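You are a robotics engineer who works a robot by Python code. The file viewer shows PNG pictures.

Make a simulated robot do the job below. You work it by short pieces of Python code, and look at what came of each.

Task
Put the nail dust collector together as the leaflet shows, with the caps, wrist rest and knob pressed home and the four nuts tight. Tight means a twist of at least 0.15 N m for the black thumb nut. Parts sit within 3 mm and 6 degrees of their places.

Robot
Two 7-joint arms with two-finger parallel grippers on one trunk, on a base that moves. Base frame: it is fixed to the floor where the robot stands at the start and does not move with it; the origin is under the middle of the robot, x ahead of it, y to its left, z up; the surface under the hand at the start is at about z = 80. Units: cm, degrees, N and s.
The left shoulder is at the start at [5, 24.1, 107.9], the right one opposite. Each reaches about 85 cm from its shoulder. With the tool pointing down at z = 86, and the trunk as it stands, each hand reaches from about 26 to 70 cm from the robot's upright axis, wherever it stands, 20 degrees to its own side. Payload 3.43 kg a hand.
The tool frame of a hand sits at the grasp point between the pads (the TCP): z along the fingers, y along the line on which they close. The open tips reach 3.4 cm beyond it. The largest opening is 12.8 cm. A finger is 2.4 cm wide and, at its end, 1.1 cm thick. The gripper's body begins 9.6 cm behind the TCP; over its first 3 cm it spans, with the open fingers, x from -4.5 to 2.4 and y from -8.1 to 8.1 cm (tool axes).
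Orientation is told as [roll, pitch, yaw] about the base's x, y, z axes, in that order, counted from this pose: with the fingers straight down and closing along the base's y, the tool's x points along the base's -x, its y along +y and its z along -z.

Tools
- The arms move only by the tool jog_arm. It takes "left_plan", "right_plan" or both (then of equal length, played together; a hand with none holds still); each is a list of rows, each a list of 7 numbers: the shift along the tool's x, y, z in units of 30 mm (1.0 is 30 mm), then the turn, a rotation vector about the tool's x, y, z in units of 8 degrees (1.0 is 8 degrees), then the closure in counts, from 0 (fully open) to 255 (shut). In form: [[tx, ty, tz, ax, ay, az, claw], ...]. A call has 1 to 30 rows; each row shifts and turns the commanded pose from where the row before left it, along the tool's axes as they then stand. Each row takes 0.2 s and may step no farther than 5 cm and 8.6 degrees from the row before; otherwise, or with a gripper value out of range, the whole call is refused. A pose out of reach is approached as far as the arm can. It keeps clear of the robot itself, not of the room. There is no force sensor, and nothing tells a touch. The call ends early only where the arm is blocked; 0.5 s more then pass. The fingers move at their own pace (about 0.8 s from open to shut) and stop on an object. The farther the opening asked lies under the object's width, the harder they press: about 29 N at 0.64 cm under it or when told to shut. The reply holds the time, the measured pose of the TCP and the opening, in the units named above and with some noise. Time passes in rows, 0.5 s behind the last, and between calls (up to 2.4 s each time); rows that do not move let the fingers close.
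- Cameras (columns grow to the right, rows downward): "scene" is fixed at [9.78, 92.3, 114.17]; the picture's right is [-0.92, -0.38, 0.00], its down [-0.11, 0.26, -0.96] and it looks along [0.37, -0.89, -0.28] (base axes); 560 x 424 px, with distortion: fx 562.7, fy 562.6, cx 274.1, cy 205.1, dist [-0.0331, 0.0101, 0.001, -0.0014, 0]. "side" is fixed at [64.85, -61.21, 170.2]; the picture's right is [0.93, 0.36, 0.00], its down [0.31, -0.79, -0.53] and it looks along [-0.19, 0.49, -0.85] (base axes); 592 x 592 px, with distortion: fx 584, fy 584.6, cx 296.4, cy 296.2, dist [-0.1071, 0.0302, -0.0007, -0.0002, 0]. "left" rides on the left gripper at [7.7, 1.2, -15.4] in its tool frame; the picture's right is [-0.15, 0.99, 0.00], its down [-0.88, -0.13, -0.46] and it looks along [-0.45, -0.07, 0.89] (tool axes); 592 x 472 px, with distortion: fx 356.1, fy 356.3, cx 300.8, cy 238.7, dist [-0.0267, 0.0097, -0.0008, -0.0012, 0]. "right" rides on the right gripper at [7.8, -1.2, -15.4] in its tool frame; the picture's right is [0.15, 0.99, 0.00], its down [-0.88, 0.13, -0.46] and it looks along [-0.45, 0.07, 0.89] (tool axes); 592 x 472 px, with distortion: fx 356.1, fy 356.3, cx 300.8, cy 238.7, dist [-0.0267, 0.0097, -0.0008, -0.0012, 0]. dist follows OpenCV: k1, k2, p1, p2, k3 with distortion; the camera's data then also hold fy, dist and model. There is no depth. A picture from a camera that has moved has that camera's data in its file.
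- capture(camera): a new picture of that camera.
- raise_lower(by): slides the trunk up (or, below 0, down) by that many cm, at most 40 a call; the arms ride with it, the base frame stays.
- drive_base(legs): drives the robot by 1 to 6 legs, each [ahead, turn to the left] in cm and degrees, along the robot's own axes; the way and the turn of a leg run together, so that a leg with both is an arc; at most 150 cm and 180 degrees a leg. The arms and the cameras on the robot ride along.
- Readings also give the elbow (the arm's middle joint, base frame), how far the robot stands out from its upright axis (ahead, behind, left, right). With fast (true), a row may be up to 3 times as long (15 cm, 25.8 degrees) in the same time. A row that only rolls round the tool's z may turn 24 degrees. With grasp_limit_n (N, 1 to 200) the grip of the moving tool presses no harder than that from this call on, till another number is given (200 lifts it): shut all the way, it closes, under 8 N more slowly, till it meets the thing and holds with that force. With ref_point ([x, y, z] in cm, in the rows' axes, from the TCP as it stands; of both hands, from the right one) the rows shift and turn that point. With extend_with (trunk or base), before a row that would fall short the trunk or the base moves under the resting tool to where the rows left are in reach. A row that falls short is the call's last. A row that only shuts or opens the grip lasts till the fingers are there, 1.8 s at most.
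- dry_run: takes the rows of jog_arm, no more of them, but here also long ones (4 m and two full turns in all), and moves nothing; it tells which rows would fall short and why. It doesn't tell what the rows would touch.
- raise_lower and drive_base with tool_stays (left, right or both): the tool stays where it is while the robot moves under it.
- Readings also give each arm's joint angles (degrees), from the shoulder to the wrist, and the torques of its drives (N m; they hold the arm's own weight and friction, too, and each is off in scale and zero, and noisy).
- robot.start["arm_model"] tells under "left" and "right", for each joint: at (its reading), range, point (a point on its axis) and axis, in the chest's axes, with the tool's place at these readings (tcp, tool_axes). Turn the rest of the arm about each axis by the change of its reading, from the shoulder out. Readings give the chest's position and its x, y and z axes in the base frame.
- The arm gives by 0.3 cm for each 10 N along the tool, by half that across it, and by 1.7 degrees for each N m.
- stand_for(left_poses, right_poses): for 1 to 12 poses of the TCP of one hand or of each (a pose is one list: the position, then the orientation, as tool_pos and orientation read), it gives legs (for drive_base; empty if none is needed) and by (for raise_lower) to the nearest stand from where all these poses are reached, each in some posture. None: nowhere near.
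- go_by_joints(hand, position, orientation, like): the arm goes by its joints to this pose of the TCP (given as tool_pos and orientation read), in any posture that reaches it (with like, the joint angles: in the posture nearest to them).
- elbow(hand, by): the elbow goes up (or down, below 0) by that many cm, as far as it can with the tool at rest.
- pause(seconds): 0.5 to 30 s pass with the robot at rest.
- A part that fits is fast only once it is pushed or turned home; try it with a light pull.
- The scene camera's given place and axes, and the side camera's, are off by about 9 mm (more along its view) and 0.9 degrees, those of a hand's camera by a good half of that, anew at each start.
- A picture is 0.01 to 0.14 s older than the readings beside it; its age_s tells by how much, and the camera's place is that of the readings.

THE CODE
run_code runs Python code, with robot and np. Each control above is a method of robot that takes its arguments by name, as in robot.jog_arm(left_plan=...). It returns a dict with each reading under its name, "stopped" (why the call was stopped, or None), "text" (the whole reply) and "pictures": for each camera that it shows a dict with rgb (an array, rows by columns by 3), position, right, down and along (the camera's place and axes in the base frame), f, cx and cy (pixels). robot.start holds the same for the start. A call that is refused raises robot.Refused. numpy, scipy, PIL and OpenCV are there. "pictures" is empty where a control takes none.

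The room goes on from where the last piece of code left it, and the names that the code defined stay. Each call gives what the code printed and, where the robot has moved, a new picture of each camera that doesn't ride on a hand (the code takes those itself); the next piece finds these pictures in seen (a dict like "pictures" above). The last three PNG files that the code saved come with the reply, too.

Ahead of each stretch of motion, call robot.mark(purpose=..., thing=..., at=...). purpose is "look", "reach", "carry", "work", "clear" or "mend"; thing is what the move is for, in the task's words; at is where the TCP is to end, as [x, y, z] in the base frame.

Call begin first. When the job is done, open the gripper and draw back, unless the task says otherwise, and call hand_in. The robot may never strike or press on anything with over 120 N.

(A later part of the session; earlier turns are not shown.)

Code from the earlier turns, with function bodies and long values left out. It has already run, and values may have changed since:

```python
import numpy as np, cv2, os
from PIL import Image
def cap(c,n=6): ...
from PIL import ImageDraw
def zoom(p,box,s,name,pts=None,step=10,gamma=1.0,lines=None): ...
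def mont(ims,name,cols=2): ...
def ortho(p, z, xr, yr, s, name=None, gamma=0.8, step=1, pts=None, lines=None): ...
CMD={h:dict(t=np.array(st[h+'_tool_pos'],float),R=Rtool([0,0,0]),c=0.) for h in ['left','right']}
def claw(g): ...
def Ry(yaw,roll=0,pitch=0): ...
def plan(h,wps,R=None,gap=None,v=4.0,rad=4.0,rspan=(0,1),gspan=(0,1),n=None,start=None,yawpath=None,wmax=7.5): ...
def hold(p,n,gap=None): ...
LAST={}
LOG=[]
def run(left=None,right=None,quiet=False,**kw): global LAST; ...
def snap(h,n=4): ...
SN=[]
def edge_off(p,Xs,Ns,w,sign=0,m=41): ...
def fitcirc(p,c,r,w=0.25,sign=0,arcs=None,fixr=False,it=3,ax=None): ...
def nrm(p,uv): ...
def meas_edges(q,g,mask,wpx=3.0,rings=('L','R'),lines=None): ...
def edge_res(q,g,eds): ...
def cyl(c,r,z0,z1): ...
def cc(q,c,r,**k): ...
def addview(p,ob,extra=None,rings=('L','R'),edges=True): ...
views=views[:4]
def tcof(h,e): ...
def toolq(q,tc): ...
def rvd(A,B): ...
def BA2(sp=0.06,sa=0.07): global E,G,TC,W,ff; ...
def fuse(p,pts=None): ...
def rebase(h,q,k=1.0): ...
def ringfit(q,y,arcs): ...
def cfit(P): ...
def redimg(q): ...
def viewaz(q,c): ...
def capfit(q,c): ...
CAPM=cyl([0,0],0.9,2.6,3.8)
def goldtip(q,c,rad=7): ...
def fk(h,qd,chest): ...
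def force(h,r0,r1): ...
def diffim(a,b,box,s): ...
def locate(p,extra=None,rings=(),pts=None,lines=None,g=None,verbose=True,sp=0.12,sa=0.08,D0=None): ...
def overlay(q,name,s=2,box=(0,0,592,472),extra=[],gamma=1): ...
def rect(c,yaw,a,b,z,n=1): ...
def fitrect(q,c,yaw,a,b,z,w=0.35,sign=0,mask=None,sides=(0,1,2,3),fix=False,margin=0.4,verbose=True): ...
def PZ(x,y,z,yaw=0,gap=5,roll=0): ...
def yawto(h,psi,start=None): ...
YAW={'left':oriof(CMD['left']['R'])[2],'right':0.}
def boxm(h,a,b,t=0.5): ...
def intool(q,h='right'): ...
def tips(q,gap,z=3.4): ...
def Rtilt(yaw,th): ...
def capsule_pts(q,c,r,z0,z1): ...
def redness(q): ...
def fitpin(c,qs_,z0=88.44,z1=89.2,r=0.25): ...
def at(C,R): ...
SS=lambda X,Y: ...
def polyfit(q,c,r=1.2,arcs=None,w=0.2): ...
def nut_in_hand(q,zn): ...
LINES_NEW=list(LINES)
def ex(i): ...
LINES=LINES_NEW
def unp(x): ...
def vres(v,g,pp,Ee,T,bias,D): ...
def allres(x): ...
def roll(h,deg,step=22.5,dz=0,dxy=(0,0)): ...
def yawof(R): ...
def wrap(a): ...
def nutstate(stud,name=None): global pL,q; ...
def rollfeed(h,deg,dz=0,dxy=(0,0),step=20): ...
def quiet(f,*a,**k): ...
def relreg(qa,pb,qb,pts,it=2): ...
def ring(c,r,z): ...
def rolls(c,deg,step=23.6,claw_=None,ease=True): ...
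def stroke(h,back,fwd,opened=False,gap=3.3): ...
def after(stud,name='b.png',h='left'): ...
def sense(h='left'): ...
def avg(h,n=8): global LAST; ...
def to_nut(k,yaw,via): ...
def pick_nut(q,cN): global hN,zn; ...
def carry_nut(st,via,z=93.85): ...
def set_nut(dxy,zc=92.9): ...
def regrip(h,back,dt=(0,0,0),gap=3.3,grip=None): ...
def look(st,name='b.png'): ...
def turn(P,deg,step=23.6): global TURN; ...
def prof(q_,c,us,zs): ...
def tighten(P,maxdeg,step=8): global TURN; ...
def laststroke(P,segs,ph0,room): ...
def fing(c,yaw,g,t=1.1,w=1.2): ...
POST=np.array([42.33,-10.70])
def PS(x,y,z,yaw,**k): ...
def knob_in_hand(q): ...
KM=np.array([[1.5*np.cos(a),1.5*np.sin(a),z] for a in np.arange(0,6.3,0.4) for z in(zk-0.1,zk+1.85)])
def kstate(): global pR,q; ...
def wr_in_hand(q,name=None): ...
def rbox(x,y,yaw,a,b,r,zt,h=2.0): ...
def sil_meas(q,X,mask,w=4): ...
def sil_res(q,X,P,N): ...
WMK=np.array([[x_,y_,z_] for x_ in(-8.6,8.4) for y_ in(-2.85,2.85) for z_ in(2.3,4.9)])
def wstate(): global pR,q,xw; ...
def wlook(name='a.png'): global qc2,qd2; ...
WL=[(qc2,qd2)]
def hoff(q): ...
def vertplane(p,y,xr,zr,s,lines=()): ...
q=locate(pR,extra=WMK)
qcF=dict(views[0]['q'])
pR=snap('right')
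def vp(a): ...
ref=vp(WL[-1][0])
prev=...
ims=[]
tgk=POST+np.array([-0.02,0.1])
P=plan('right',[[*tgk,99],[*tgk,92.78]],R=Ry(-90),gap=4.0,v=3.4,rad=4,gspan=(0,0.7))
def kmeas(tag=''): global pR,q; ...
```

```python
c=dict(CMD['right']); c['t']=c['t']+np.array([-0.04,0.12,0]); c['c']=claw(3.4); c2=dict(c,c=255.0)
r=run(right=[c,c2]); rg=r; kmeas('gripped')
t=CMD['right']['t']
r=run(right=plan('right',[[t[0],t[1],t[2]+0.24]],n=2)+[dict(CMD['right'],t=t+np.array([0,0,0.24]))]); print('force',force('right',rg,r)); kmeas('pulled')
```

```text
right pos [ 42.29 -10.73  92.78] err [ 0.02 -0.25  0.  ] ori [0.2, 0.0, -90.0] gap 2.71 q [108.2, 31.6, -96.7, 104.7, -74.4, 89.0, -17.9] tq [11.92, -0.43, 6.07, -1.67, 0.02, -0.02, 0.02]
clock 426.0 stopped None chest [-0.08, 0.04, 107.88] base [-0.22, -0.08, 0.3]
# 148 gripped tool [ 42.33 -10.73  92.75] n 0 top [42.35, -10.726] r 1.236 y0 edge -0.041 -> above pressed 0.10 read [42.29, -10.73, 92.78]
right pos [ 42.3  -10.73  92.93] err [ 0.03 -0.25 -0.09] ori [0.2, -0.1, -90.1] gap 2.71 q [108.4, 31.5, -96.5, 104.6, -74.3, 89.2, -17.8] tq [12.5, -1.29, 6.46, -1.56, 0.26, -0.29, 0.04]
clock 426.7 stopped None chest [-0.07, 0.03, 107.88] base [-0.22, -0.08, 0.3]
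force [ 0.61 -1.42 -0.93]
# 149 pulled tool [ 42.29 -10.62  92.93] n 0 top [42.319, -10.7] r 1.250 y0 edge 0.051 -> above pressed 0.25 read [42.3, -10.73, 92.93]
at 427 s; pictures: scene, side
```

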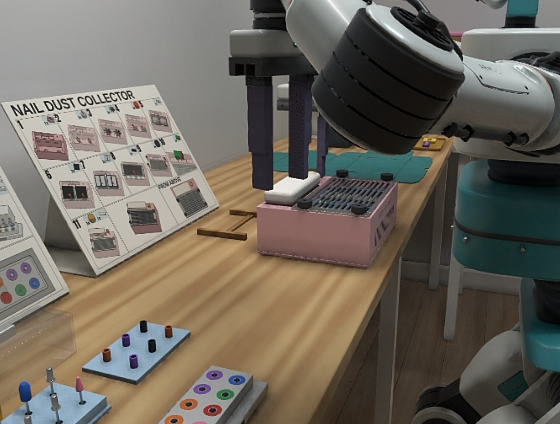

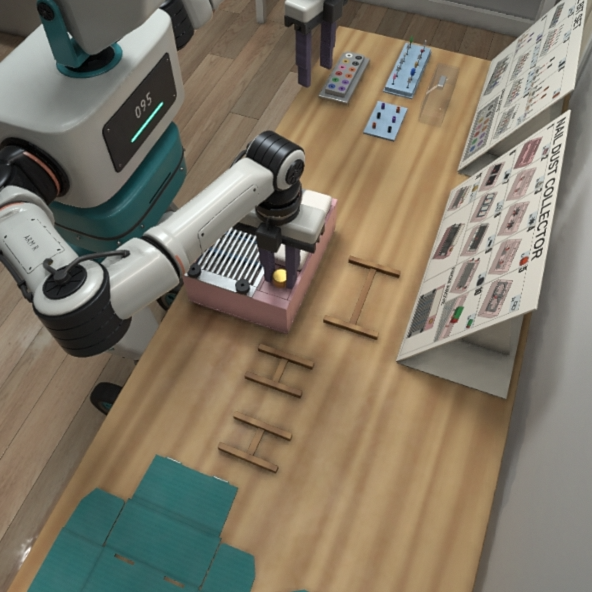

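```python
robot.mark(purpose='mend',thing='gold knob (lift clear and press home again)',at=[*POST,92.5])
t=CMD['right']['t']
r=run(right=plan('right',[[t[0],t[1],94.2]],n=3)); r0_=r; kmeas('clear')
r=run(right=plan('right',[[t[0],t[1],93.05]],n=3)); print('force',force('right',r0_,r))
if r['right_tool_pos'][2]<93.25:
    r=run(right=plan('right',[[t[0],t[1],91.3]],n=4)); print('force',force('right',r0_,r)); kmeas('pressed')
```

```text
right pos [ 42.22 -10.63  94.17] err [-0.05 -0.15 -0.03] ori [0.1, 0.0, -90.0] gap 2.71 q [109.4, 31.4, -95.6, 104.0, -73.0, 90.4, -18.2] tq [12.15, -0.92, 6.47, -1.65, 0.13, 0.01, 0.08]
clock 427.6 stopped None chest [-0.08, 0.04, 107.88] base [-0.22, -0.08, 0.3]
# 150 clear tool [ 42.2  -10.6   94.11] n 0 top [42.32, -10.911] r 1.496 y0 edge -0.004 -> above pressed 0.60 read [42.22, -10.63, 94.17]
right pos [ 42.26 -10.68  93.08] err [-0.01 -0.2   0.03] ori [0.2, 0.0, -90.0] gap 2.71 q [108.3, 31.5, -96.3, 104.5, -74.2, 89.4, -17.9] tq [11.87, 0.16, 6.43, -1.49, -0.04, -0.14, 0.04]
clock 428.5 stopped None chest [-0.07, 0.04, 107.88] base [-0.22, -0.08, 0.3]
force [-0.83 -0.2   0.72]
right pos [ 42.2  -10.55  92.06] err [-0.07 -0.07  0.76] ori [0.5, -0.1, -90.1] gap 2.75 q [107.3, 31.5, -96.7, 105.0, -75.6, 88.6, -17.5] tq [5.37, -2.5, 1.4, -0.39, 0.04, -0.99, 0.08]
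clock 429.7 stopped None chest [-0.07, -0.09, 107.87] base [-0.22, -0.08, 0.3]
force [-1.76 -3.83 19.4 ]
# 151 pressed tool [ 42.25 -10.57  92.16] n 0 top [42.269, -10.591] r 1.226 y0 edge 0.052 -> above pressed 0.00 read [42.2, -10.55, 92.06]
at 430 s; pictures: scene, side
```

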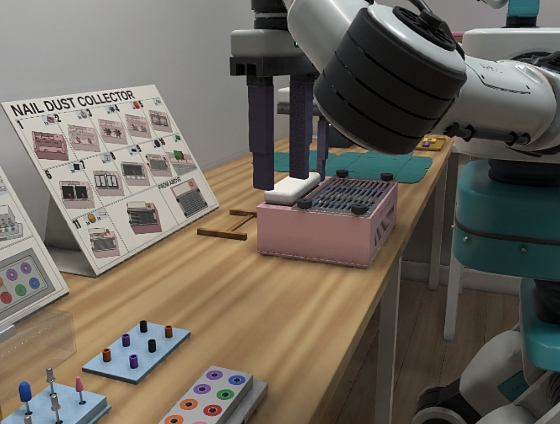

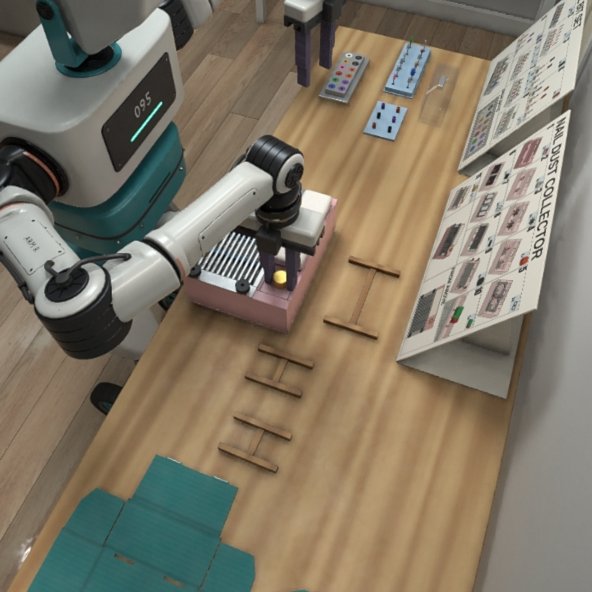

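```python
robot.mark(purpose='work',thing='gold knob (light pull)',at=[*POST,92.2])
t=CMD['right']['t']
r=run(right=plan('right',[[t[0],t[1],92.30]],n=3)); print('force',force('right',r0_,r)); kmeas('light pull')
if r['right_tool_pos'][2]<92.2:
    c=dict(CMD['right'],t=np.array([t[0],t[1],92.05]))
    robot.mark(purpose='clear',thing='gold knob',at=[*POST,96])
    r=run(right=[c,c,dict(c,c=claw(4.0))]); kmeas('released')
```

```text
right pos [ 42.21 -10.55  92.06] err [-0.06 -0.07 -0.24] ori [0.3, 0.0, -90.0] gap 2.72 q [107.4, 31.6, -96.6, 105.1, -75.3, 88.7, -17.5] tq [14.05, 0.24, 7.5, -1.68, 0.15, 0.35, 0.1]
clock 430.4 stopped None chest [0.02, 0.08, 107.87] base [-0.22, -0.08, 0.3]
force [ 0.57  1.48 -4.84]
# 152 light pull tool [ 42.22 -10.55  92.11] n 0 top [42.231, -10.547] r 1.223 y0 edge 0.107 -> above pressed 0.02 read [42.21, -10.55, 92.06]
right pos [ 42.25 -10.53  92.06] err [-0.02 -0.05  0.01] ori [0.3, 0.0, -90.1] gap 4.02 q [107.3, 31.5, -96.6, 105.0, -75.5, 88.6, -17.5] tq [10.71, -1.16, 5.74, -1.16, 0.37, 0.07, 0.03]
clock 431.5 stopped None chest [-0.0, 0.07, 107.91] base [-0.22, -0.08, 0.3]
# 153 released tool [ 42.26 -10.52  92.11] n 0 top [42.219, -10.545] r 1.223 y0 edge 0.113 -> above pressed 0.03 read [42.25, -10.53, 92.06]
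at 432 s; pictures: scene, side
```

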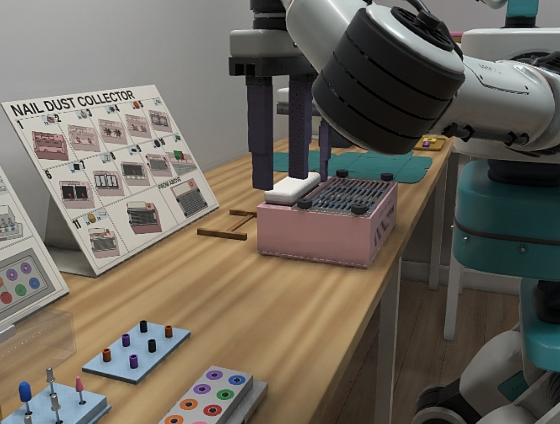

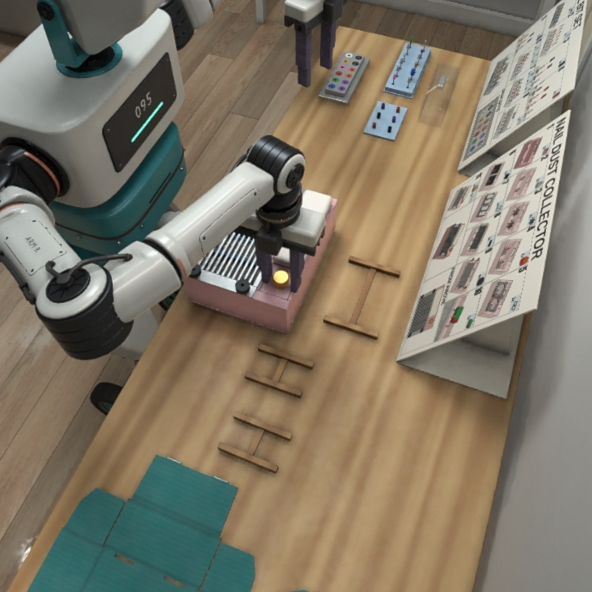

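```python
tgw=np.array([42.0,0.68])
robot.mark(purpose='mend',thing='wrist rest (freed by the pull: lift clear and press home again)',at=[*tgw,93.1])
t=CMD['right']['t']
P=plan('right',[[t[0],t[1],96.6],[*tgw,96.6],[*tgw,93.18]],R=Ry(-89.5),gap=7.0,v=3.0,rad=[1.8,1.8],gspan=(0.17,0.5))
print([(np.round(p['t'],1).tolist(),round(12.8*(1-p['c']/255),1)) for p in P])
r=run(right=P); YAW['right']=-89.5
pR=snap('right'); q=locate(pR,extra=WMK); zw=q['tt'][2]-90.1; hoff(q)
Sd2=cap('side',10); qd2=dict(views[3]['q']); qd2['rgb']=Sd2['rgb']; print('knob top (side cam)',fitcirc(qd2,[*POST,90.3],1.23,sign=-1,w=0.35)[:2])
```

```text
[([42.3, -10.5, 92.8], np.float64(4.0)), ([42.3, -10.5, 95.0], np.float64(4.0)), ([42.2, -8.4, 96.6], np.float64(5.5)), ([42.1, -5.5, 96.6], np.float64(7.0)), ([42.1, -2.5, 96.6], np.float64(7.0)), ([42.0, 0.3, 96.1], np.float64(7.0)), ([42.0, 0.7, 93.9], np.float64(7.0)), ([42.0, 0.7, 93.2], np.float64(7.0))]
right pos [41.92  0.55 93.1 ] err [-0.08 -0.13 -0.08] ori [0.2, 0.0, -89.5] gap 7.02 q [108.1, 11.7, -95.3, 92.1, -72.5, 87.9, -11.3] tq [12.41, 1.13, 6.38, -1.4, 0.0, -0.08, 0.07]
clock 433.6 stopped None chest [-0.0, 0.06, 107.82] base [-0.22, -0.08, 0.3]
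snap 154 right cam in read frame [  7.84  -1.18 -15.46] in cmd frame [  7.71  -1.31 -15.38]
locate n 13 med 0.09 D [ 0.03 -0.02  0.02 -0.01  0.02  0.01] tool [41.89  0.68 93.14] [  0.23   0.01 -89.49] t-cmd [-0.11 -0.   -0.04] t-read [-0.03  0.13  0.04]
nut [ 0.   -0.03] x5 -0.06 y3 0.01 bar [-0.0036, 33.7676] in hand [ 0.19  0.09 89.81] far end 0.06 tool [41.89  0.68 93.14]
knob top (side cam) (array([ 42.39, -10.68,  90.3 ]), np.float64(1.2229350232012721))
at 434 s; pictures: scene, side
```

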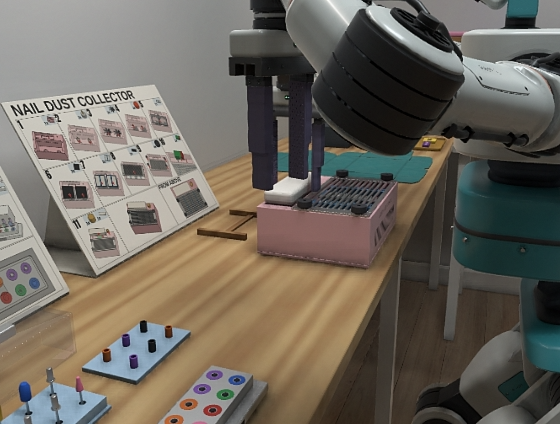

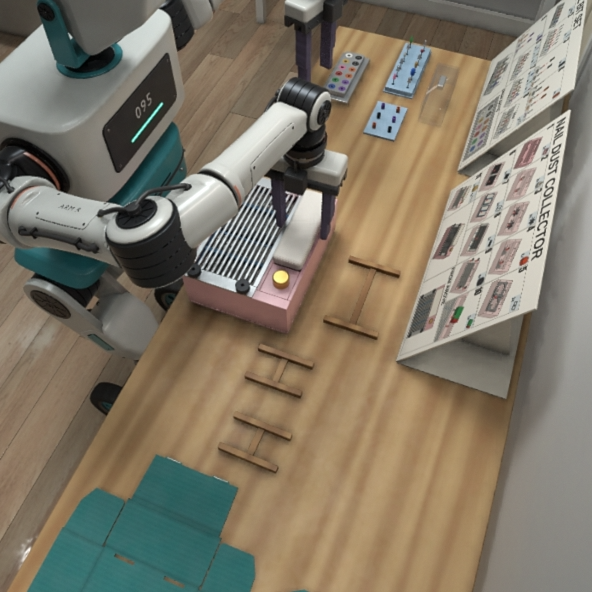

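```python
c=dict(CMD['right']); c['t']=c['t']+np.array([0.06,0.0,0]); c['c']=claw(6.0); c2=dict(c,c=255.0)
r=run(right=[c,c2]); rg=r
t=CMD['right']['t']
r=run(right=plan('right',[[t[0],t[1],94.5]],n=4)); r0_=r; print('force',force('right',rg,r))
pR=snap('right'); q=locate(pR,extra=WMK); hoff(q); wlook('b.png')
```

```text
right pos [42.05  0.59 93.2 ] err [-0.01 -0.09  0.02] ori [0.2, 0.0, -89.5] gap 5.27 q [108.1, 11.8, -95.3, 91.9, -72.6, 87.9, -11.5] tq [12.55, 0.93, 6.32, -1.86, 0.03, -0.04, 0.07]
clock 434.9 stopped None chest [-0.0, 0.07, 107.82] base [-0.22, -0.08, 0.3]
right pos [41.89  0.47 94.41] err [-0.17 -0.21 -0.09] ori [0.2, 0.1, -89.5] gap 5.27 q [109.1, 11.9, -94.4, 91.4, -71.5, 89.1, -11.8] tq [12.72, 1.15, 6.42, -2.27, 0.05, 0.03, 0.03]
clock 435.9 stopped None chest [-0.0, 0.07, 107.82] base [-0.22, -0.08, 0.3]
force [-0.01  0.31 -0.74]
snap 155 right cam in read frame [  7.83  -1.13 -15.51] in cmd frame [  7.59  -1.35 -15.43]
locate n 13 med 0.1 D [ 0.01 -0.02  0.06 -0.05 -0.01 -0.  ] tool [41.88  0.54 94.48] [  0.19   0.05 -89.5 ] t-cmd [-0.18 -0.14 -0.02] t-read [-0.01  0.07  0.07]
nut [-0.06 -0.03] x5 -0.08 y3 0.01 bar [-0.004, 33.684] in hand [ 0.13  0.01 89.85] far end -0.00 tool [41.88  0.54 94.48]
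at 436 s; pictures: scene, side, b.png
```

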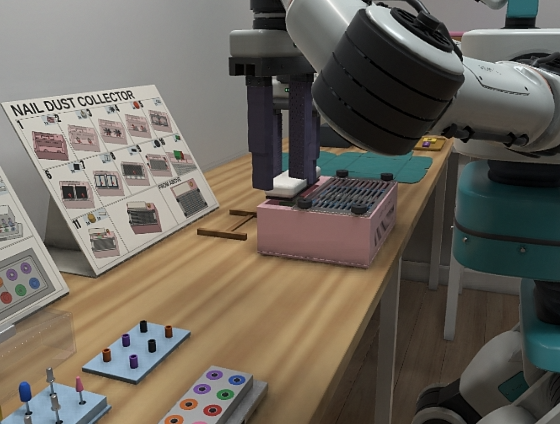

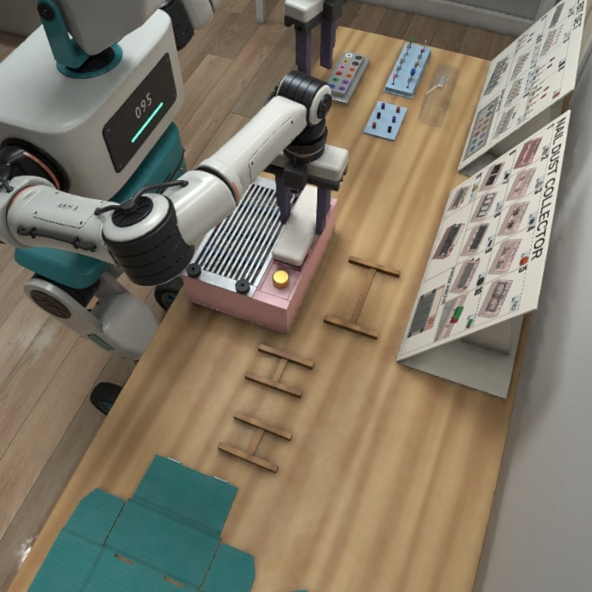

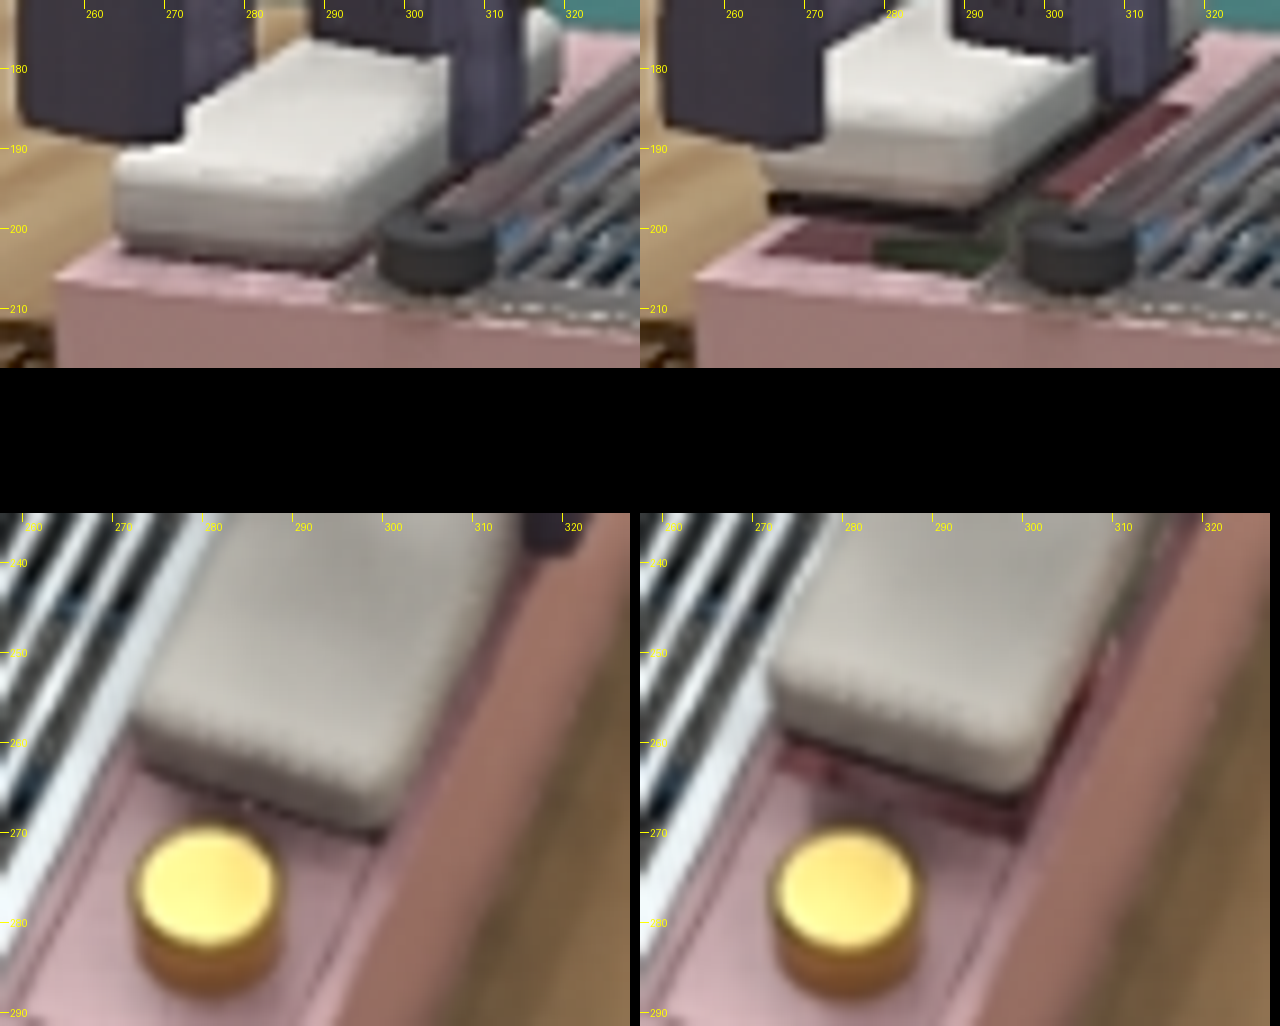

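```python
t=CMD['right']['t']; xy=[t[0]+0.02,t[1]+0.05]
r=run(right=plan('right',[[*xy,93.1]],R=Ry(-89.7),n=4)); print('force',force('right',r0_,r))
pR=snap('right'); q=locate(pR,extra=WMK); hoff(q)
def wheight():
    S=cap('scene',14); a=dict(views[0]['q']); a['rgb']=S['rgb']; v=vp(a)
    zs_=np.arange(88.0,91.0,0.02); k=(zs_>88.75)&(zs_<90.7)
    best=min(((np.std(np.interp(zs_[k]+d,zs_,v)-np.polyval(np.polyfit(ref[k],np.interp(zs_[k]+d,zs_,v),1),ref[k])),d) for d in np.arange(-0.3,0.6,0.01)))
    print('wrist rest above full depth %.2f'%best[1]); return a,best[1]
zs=np.arange(88.0,91.0,0.02); xs=np.arange(40.3,42.3,0.1)
a1,h1=wheight()
if h1<0.27:
    robot.mark(purpose='work',thing='wrist rest (press home)',at=[*xy,93.0])
    P=plan('right',[[*xy,91.7]],n=4); P+=hold(P[-1],1)
    r=run(right=P); print('force',force('right',r0_,r)); pR=snap('right'); q=locate(pR,extra=WMK); hoff(q); a2,h2=wheight()
```

```text
right pos [42.05  0.46 93.39] err [-0.03 -0.27  0.29] ori [0.6, -0.1, -89.7] gap 5.27 q [108.3, 11.7, -95.1, 91.8, -72.7, 88.3, -11.4] tq [10.4, 0.0, 3.88, -1.2, -0.08, -0.45, 0.06]
clock 436.9 stopped None chest [0.05, -0.03, 107.87] base [-0.22, -0.08, 0.3]
force [-0.86 -1.79  8.7 ]
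snap 156 right cam in read frame [  7.88  -1.17 -15.47] in cmd frame [  7.64  -1.36 -15.73]
locate n 13 med 0.11 D [ 0.03 -0.01  0.03 -0.05 -0.02 -0.08] tool [42.02  0.6  93.44] [  0.56  -0.15 -89.64] t-cmd [-0.06 -0.13  0.34] t-read [-0.03  0.14  0.05]
nut [-0.   -0.01] x5 -0.07 y3 0.01 bar [-0.0036, 33.7665] in hand [ 0.13  0.01 89.86] far end 0.01 tool [42.02  0.6  93.44]
wrist rest above full depth 0.45
at 437 s; pictures: scene, side
```

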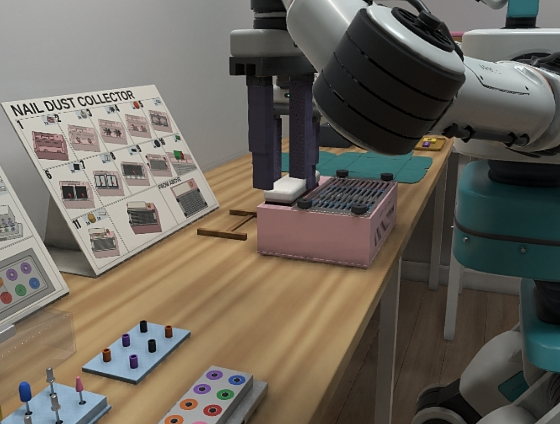

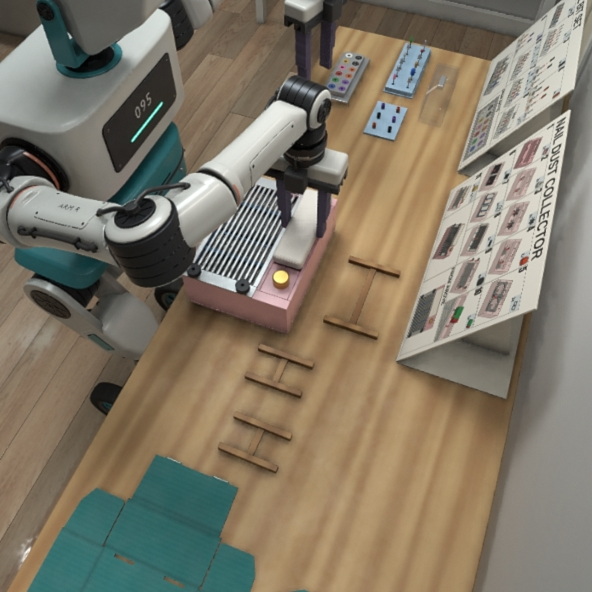

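```python
wlook('b.png')
L=[[(39.5,88.2),(39.5,88.43),(44.56,88.43),(44.56,88.2)]]
mont([vertplane(a,8.4,(38,46),(87.8,91),130,L) for a in (WL[1][0],a1)],'a.png',cols=1)
mont([ortho(quiet(locate,SN[i],extra=WMK),90.0,(37.5,46),(5.5,11),70,None,gamma=1.2) for i in (142,143,154,156)],'c.png',cols=4)
def endpos(i):
    qq=quiet(locate,SN[i],extra=WMK); z=90.0
    xs_=np.arange(40.6,43.5,0.15); X=np.c_[xs_,0*xs_+8.65,0*xs_+z]; o=edge_off(qq,X,np.tile([0,1,0],(len(X),1)),0.25,sign=-1)[0]
    X=np.c_[xs_,0*xs_+10.26,0*xs_+88.43]; o2=edge_off(qq,X,np.tile([0,1,0],(len(X),1)),0.25)[0]
    ys=np.arange(3.5,7.5,0.2); X=np.c_[0*ys+44.72,ys,0*ys+z]; o3=edge_off(qq,X,np.tile([1,0,0],(len(X),1)),0.25,sign=-1)[0]
    ys=np.arange(9.2,10.05,0.1); X=np.c_[0*ys+45.11,ys,0*ys+88.43]; o4=edge_off(qq,X,np.tile([1,0,0],(len(X),1)),0.3)[0]
    print(i,'end y %.3f'%(8.65+np.median(o)-np.median(o2)),'slope %.4f'%(np.polyfit(xs_,o-o2,1)[0]),'side x %.3f'%(44.72+np.median(o3)-np.median(o4)))
for i in (141,142,143,144,154,155,156): endpos(i)
```

```text
141 end y 8.788 slope -0.0061 side x 44.961
142 end y 8.710 slope -0.0038 side x 44.852
143 end y 8.713 slope -0.0055 side x 44.783
144 end y 8.717 slope -0.0047 side x 44.784
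154 end y 8.736 slope 0.0018 side x 44.763
155 end y 8.697 slope -0.0015 side x 44.962
156 end y 8.712 slope 0.0005 side x 44.908
at 437 s; pictures: b.png, a.png, c.png
```

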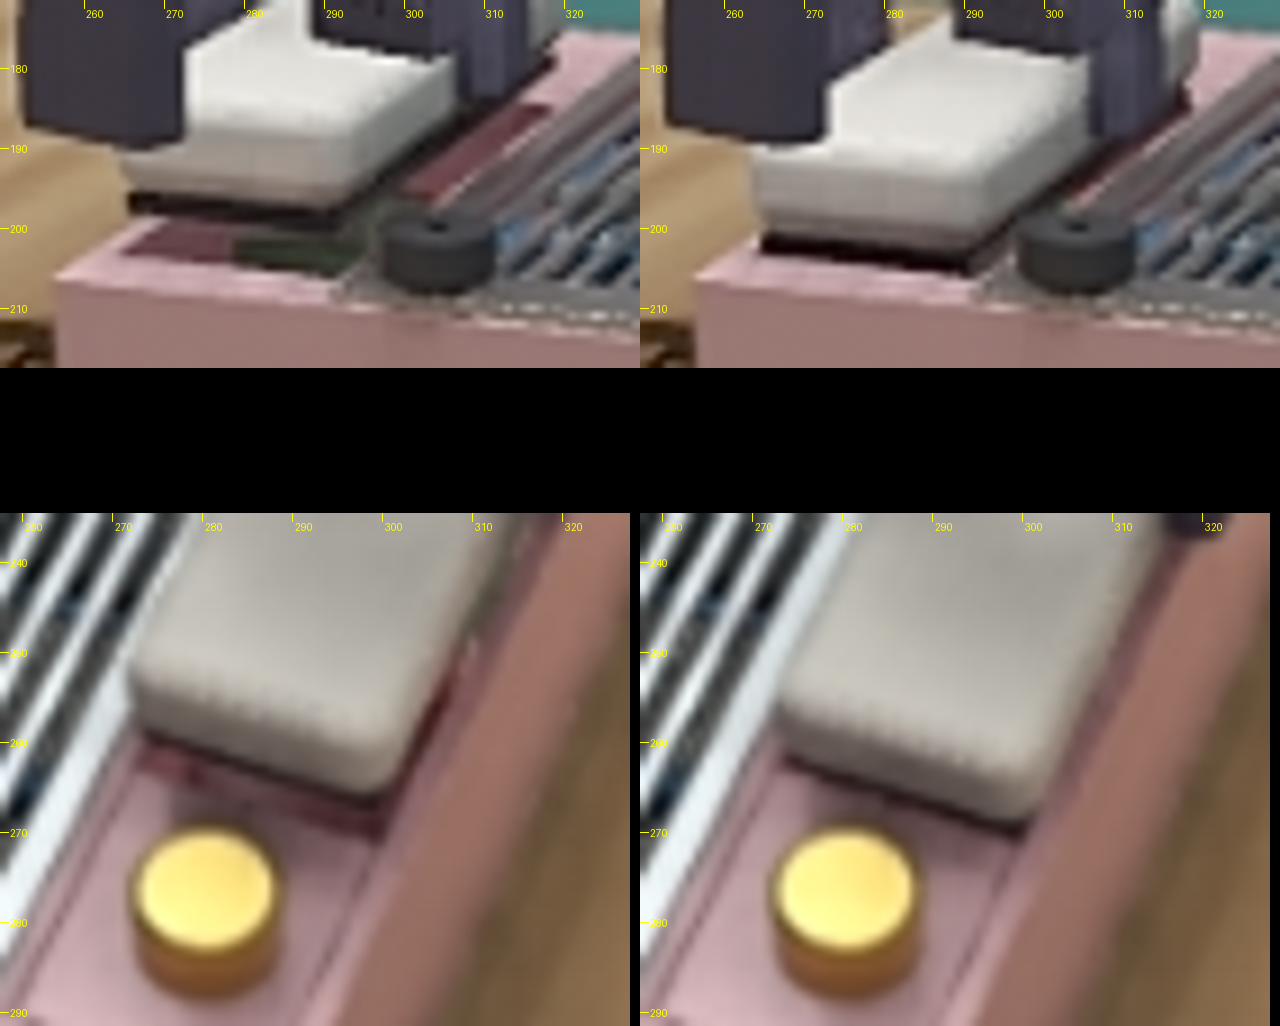

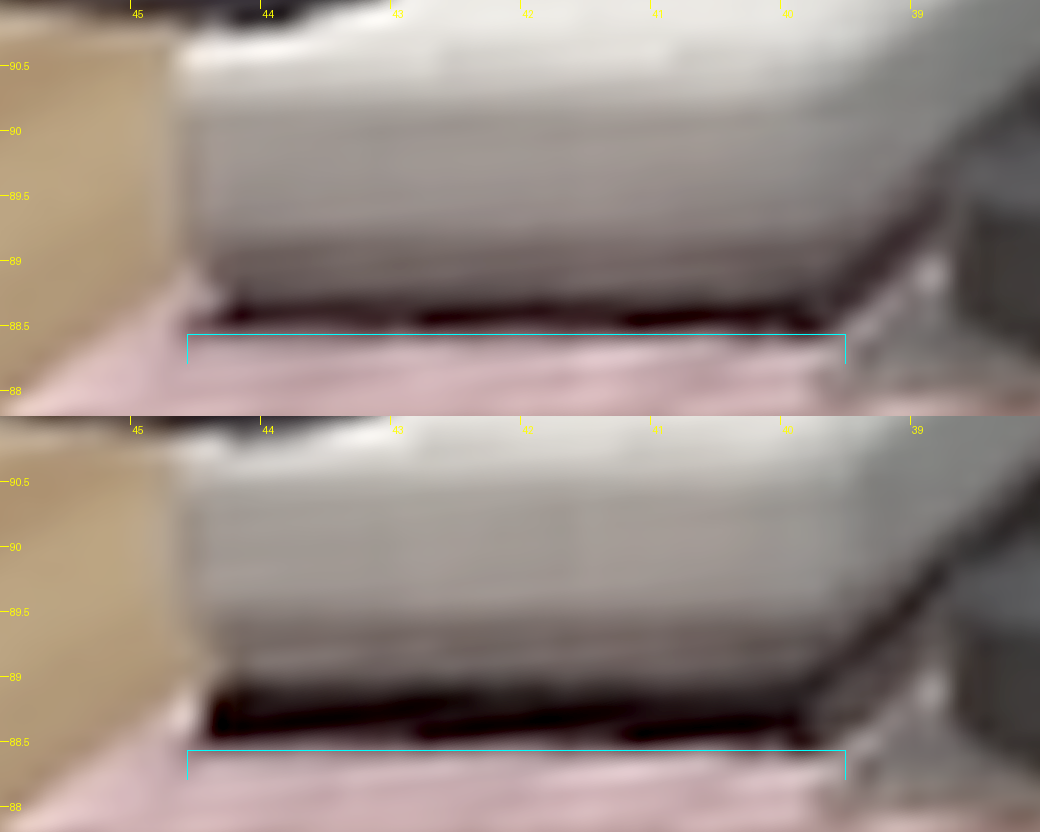

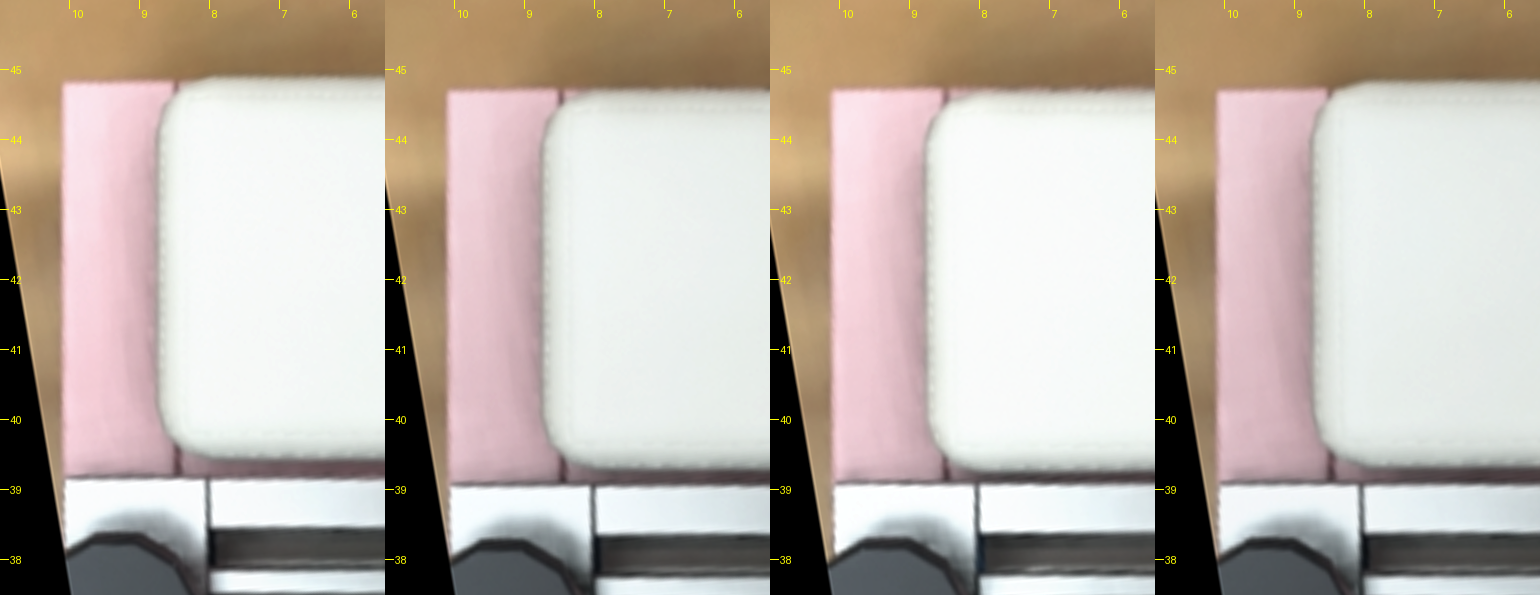

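```python
robot.mark(purpose='mend',thing='wrist rest (resting on the rim)',at=[42.0,0.6,93.1])
t=CMD['right']['t']; xy=[t[0]-0.08,t[1]]
c=dict(CMD['right'],t=np.array([*xy,93.55]),R=Ry(-89.78))
P=[c,c]; P+=plan('right',[[*xy,93.08]],n=3,start=c)
r=run(right=P); print('force',force('right',r0_,r))
pR=snap('right'); endpos(len(SN)-1); a1,h1=wheight()
if h1<0.27:
    robot.mark(purpose='work',thing='wrist rest (press home)',at=[*xy,93.0])
    P=plan('right',[[*xy,91.7]],n=4); P+=hold(P[-1],1)
    r=run(right=P); print('force',force('right',r0_,r)); pR=snap('right'); q=locate(pR,extra=WMK); endpos(len(SN)-1); a2,h2=wheight()
```

```text
right pos [42.01  0.57 93.23] err [ 0.01 -0.16  0.15] ori [0.1, 0.1, -89.6] gap 5.27 q [107.9, 11.9, -95.2, 91.9, -72.8, 88.0, -11.5] tq [11.01, 0.91, 5.44, -1.16, 0.06, -0.27, 0.1]
clock 438.1 stopped None chest [-0.08, 0.02, 107.86] base [-0.22, -0.08, 0.3]
force [ 0.   -1.21  4.63]
snap 157 right cam in read frame [  7.77  -1.3  -15.29] in cmd frame [  7.58  -1.34 -15.45]
157 end y 8.712 slope 0.0009 side x 44.799
wrist rest above full depth 0.14
right pos [41.96  0.44 93.11] err [-0.04 -0.29  1.41] ori [0.2, 0.1, -89.7] gap 5.32 q [107.6, 11.8, -95.2, 91.8, -73.1, 87.9, -11.5] tq [2.47, -1.77, -1.69, 1.25, -0.12, -1.3, 0.11]
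clock 439.2 stopped None chest [-0.28, -0.1, 107.82] base [-0.22, -0.08, 0.3]
force [-1.56 -5.28 30.12]
snap 158 right cam in read frame [  7.86  -1.1  -15.25] in cmd frame [  7.54  -1.2  -16.67]
locate n 13 med 0.13 D [-0.02  0.   -0.09 -0.03  0.1  -0.05] tool [41.98  0.6  93.05] [  0.25   0.08 -89.59] t-cmd [-0.02 -0.13  1.35] t-read [ 0.02  0.16 -0.06]
158 end y 8.721 slope -0.0013 side x 44.740
wrist rest above full depth -0.01
at 439 s; pictures: scene, side
```

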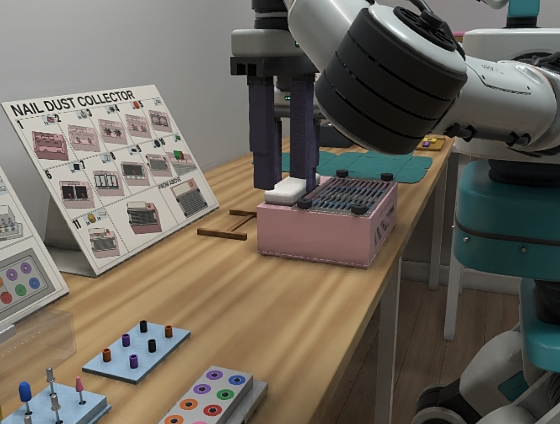

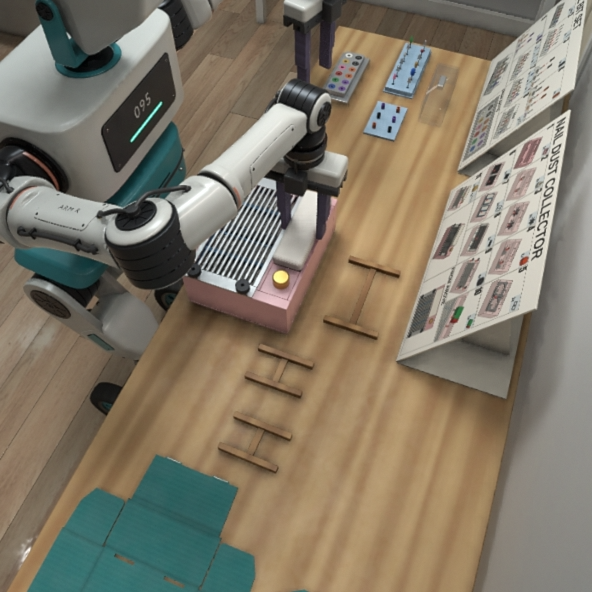

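```python
robot.mark(purpose='work',thing='wrist rest (light pull)',at=[*xy,93.1])
t=CMD['right']['t']
r=run(right=plan('right',[[t[0],t[1],93.27]],n=3)); print('force',force('right',r0_,r)); a3,h3=wheight()
if h3<0.05:
    c=dict(CMD['right'],t=np.array([t[0],t[1],93.0]))
    robot.mark(purpose='clear',thing='wrist rest',at=[*xy,100])
    r=run(right=[c,c,dict(c,c=claw(7.0))]); a4,h4=wheight()
```

```text
right pos [41.96  0.44 93.11] err [-0.04 -0.29 -0.16] ori [0.2, 0.1, -89.7] gap 5.29 q [107.8, 11.9, -95.1, 92.2, -73.0, 88.0, -11.2] tq [14.47, 1.72, 7.71, -1.89, 0.14, 0.14, 0.07]
clock 440.0 stopped None chest [0.08, -0.04, 107.83] base [-0.22, -0.08, 0.3]
force [ 0.68  0.44 -4.43]
wrist rest above full depth 0.00
right pos [42.    0.46 93.15] err [-0.   -0.27  0.15] ori [0.1, -0.1, -89.5] gap 7.0 q [107.7, 11.7, -95.1, 91.7, -72.8, 88.3, -11.5] tq [12.03, 0.26, 6.14, -1.83, 0.12, 0.04, 0.04]
clock 441.1 stopped None chest [0.06, -0.04, 107.88] base [-0.22, -0.08, 0.3]
wrist rest above full depth 0.00
at 441 s; pictures: scene, side
```

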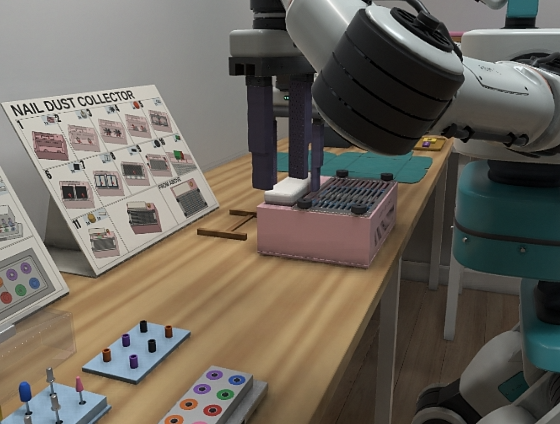

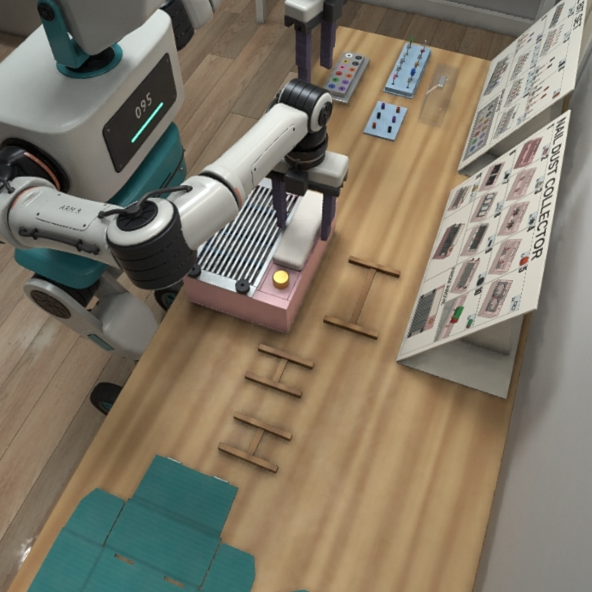

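```python
robot.mark(purpose='clear',thing='wrist rest',at=[42,-34,105])
t=CMD['right']['t']
r=run(right=plan('right',[[t[0],t[1],101],[42,-34,105]],v=3.6,rad=4,gap=9))
r=robot.pause(seconds=2.0); LAST=r
a5,h5=wheight()
Sd2=cap('side',12); qdF=dict(views[3]['q']); qdF['rgb']=Sd2['rgb']; print('knob top (side cam; home -10.68, loose -10.61)',fitcirc(qdF,[*POST,90.3],1.23,sign=-1,w=0.35)[:2])
mont([vertplane(a,8.4,(38,46),(87.8,91),110,L) for a in (qcF,a5)]+[zoom(qdF,(175,160,350,340),4,None,step=0),zoom(a5,(245,160,410,275),5,None,step=0)],'a.png',cols=2)
def shiftof(a,b,box):
    x0,y0,x1,y1=box; A=a['rgb'][y0:y1,x0:x1].mean(2).astype(np.float32); B=b['rgb'][y0:y1,x0:x1].mean(2).astype(np.float32)
    Wm=np.eye(2,3,dtype=np.float32); cv2.findTransformECC(A,B,Wm,cv2.MOTION_TRANSLATION,(3,100,1e-6),None,1); return np.round(Wm[:,2],2).tolist()
for i,j in ((23,24),(24,25),(29,30),(30,31)):
    print(i,j,'fan',shiftof(SN[i],SN[j],(228,138,290,192)),shiftof(SN[i],SN[j],(318,146,372,188)),'housing',shiftof(SN[i],SN[j],(400,270,470,322)) if i>28 else shiftof(SN[i],SN[j],(110,270,200,340)))
```

```text
right pos [ 41.81 -34.32 105.1 ] err [-0.19 -0.32  0.1 ] ori [0.2, -0.2, -89.7] gap 8.86 q [125.7, 60.6, -98.6, 96.9, -69.6, 110.2, -51.7] tq [9.11, -5.2, 5.88, -1.58, 0.03, 0.05, 0.1]
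clock 444.9 stopped None chest [0.08, 0.06, 108.0] base [-0.22, -0.08, 0.3]
wrist rest above full depth 0.00
knob top (side cam; home -10.68, loose -10.61) (array([ 42.4 , -10.68,  90.3 ]), np.float64(1.2284470082106433))
23 24 fan [0.12999999523162842, -0.2199999988079071] [0.27000001072883606, -0.029999999329447746] housing [-0.05999999865889549, -0.23999999463558197]
24 25 fan [-0.18000000715255737, 0.07999999821186066] [-0.029999999329447746, -0.14000000059604645] housing [2.1700000762939453, -1.7699999809265137]
29 30 fan [-0.10000000149011612, 0.05999999865889549] [0.3700000047683716, 0.12999999523162842] housing [0.9200000166893005, 0.7300000190734863]
30 31 fan [-0.30000001192092896, 0.27000001072883606] [-0.33000001311302185, -0.27000001072883606] housing [-2.309999942779541, -4.260000228881836]
at 447 s; pictures: scene, side, a.png
```

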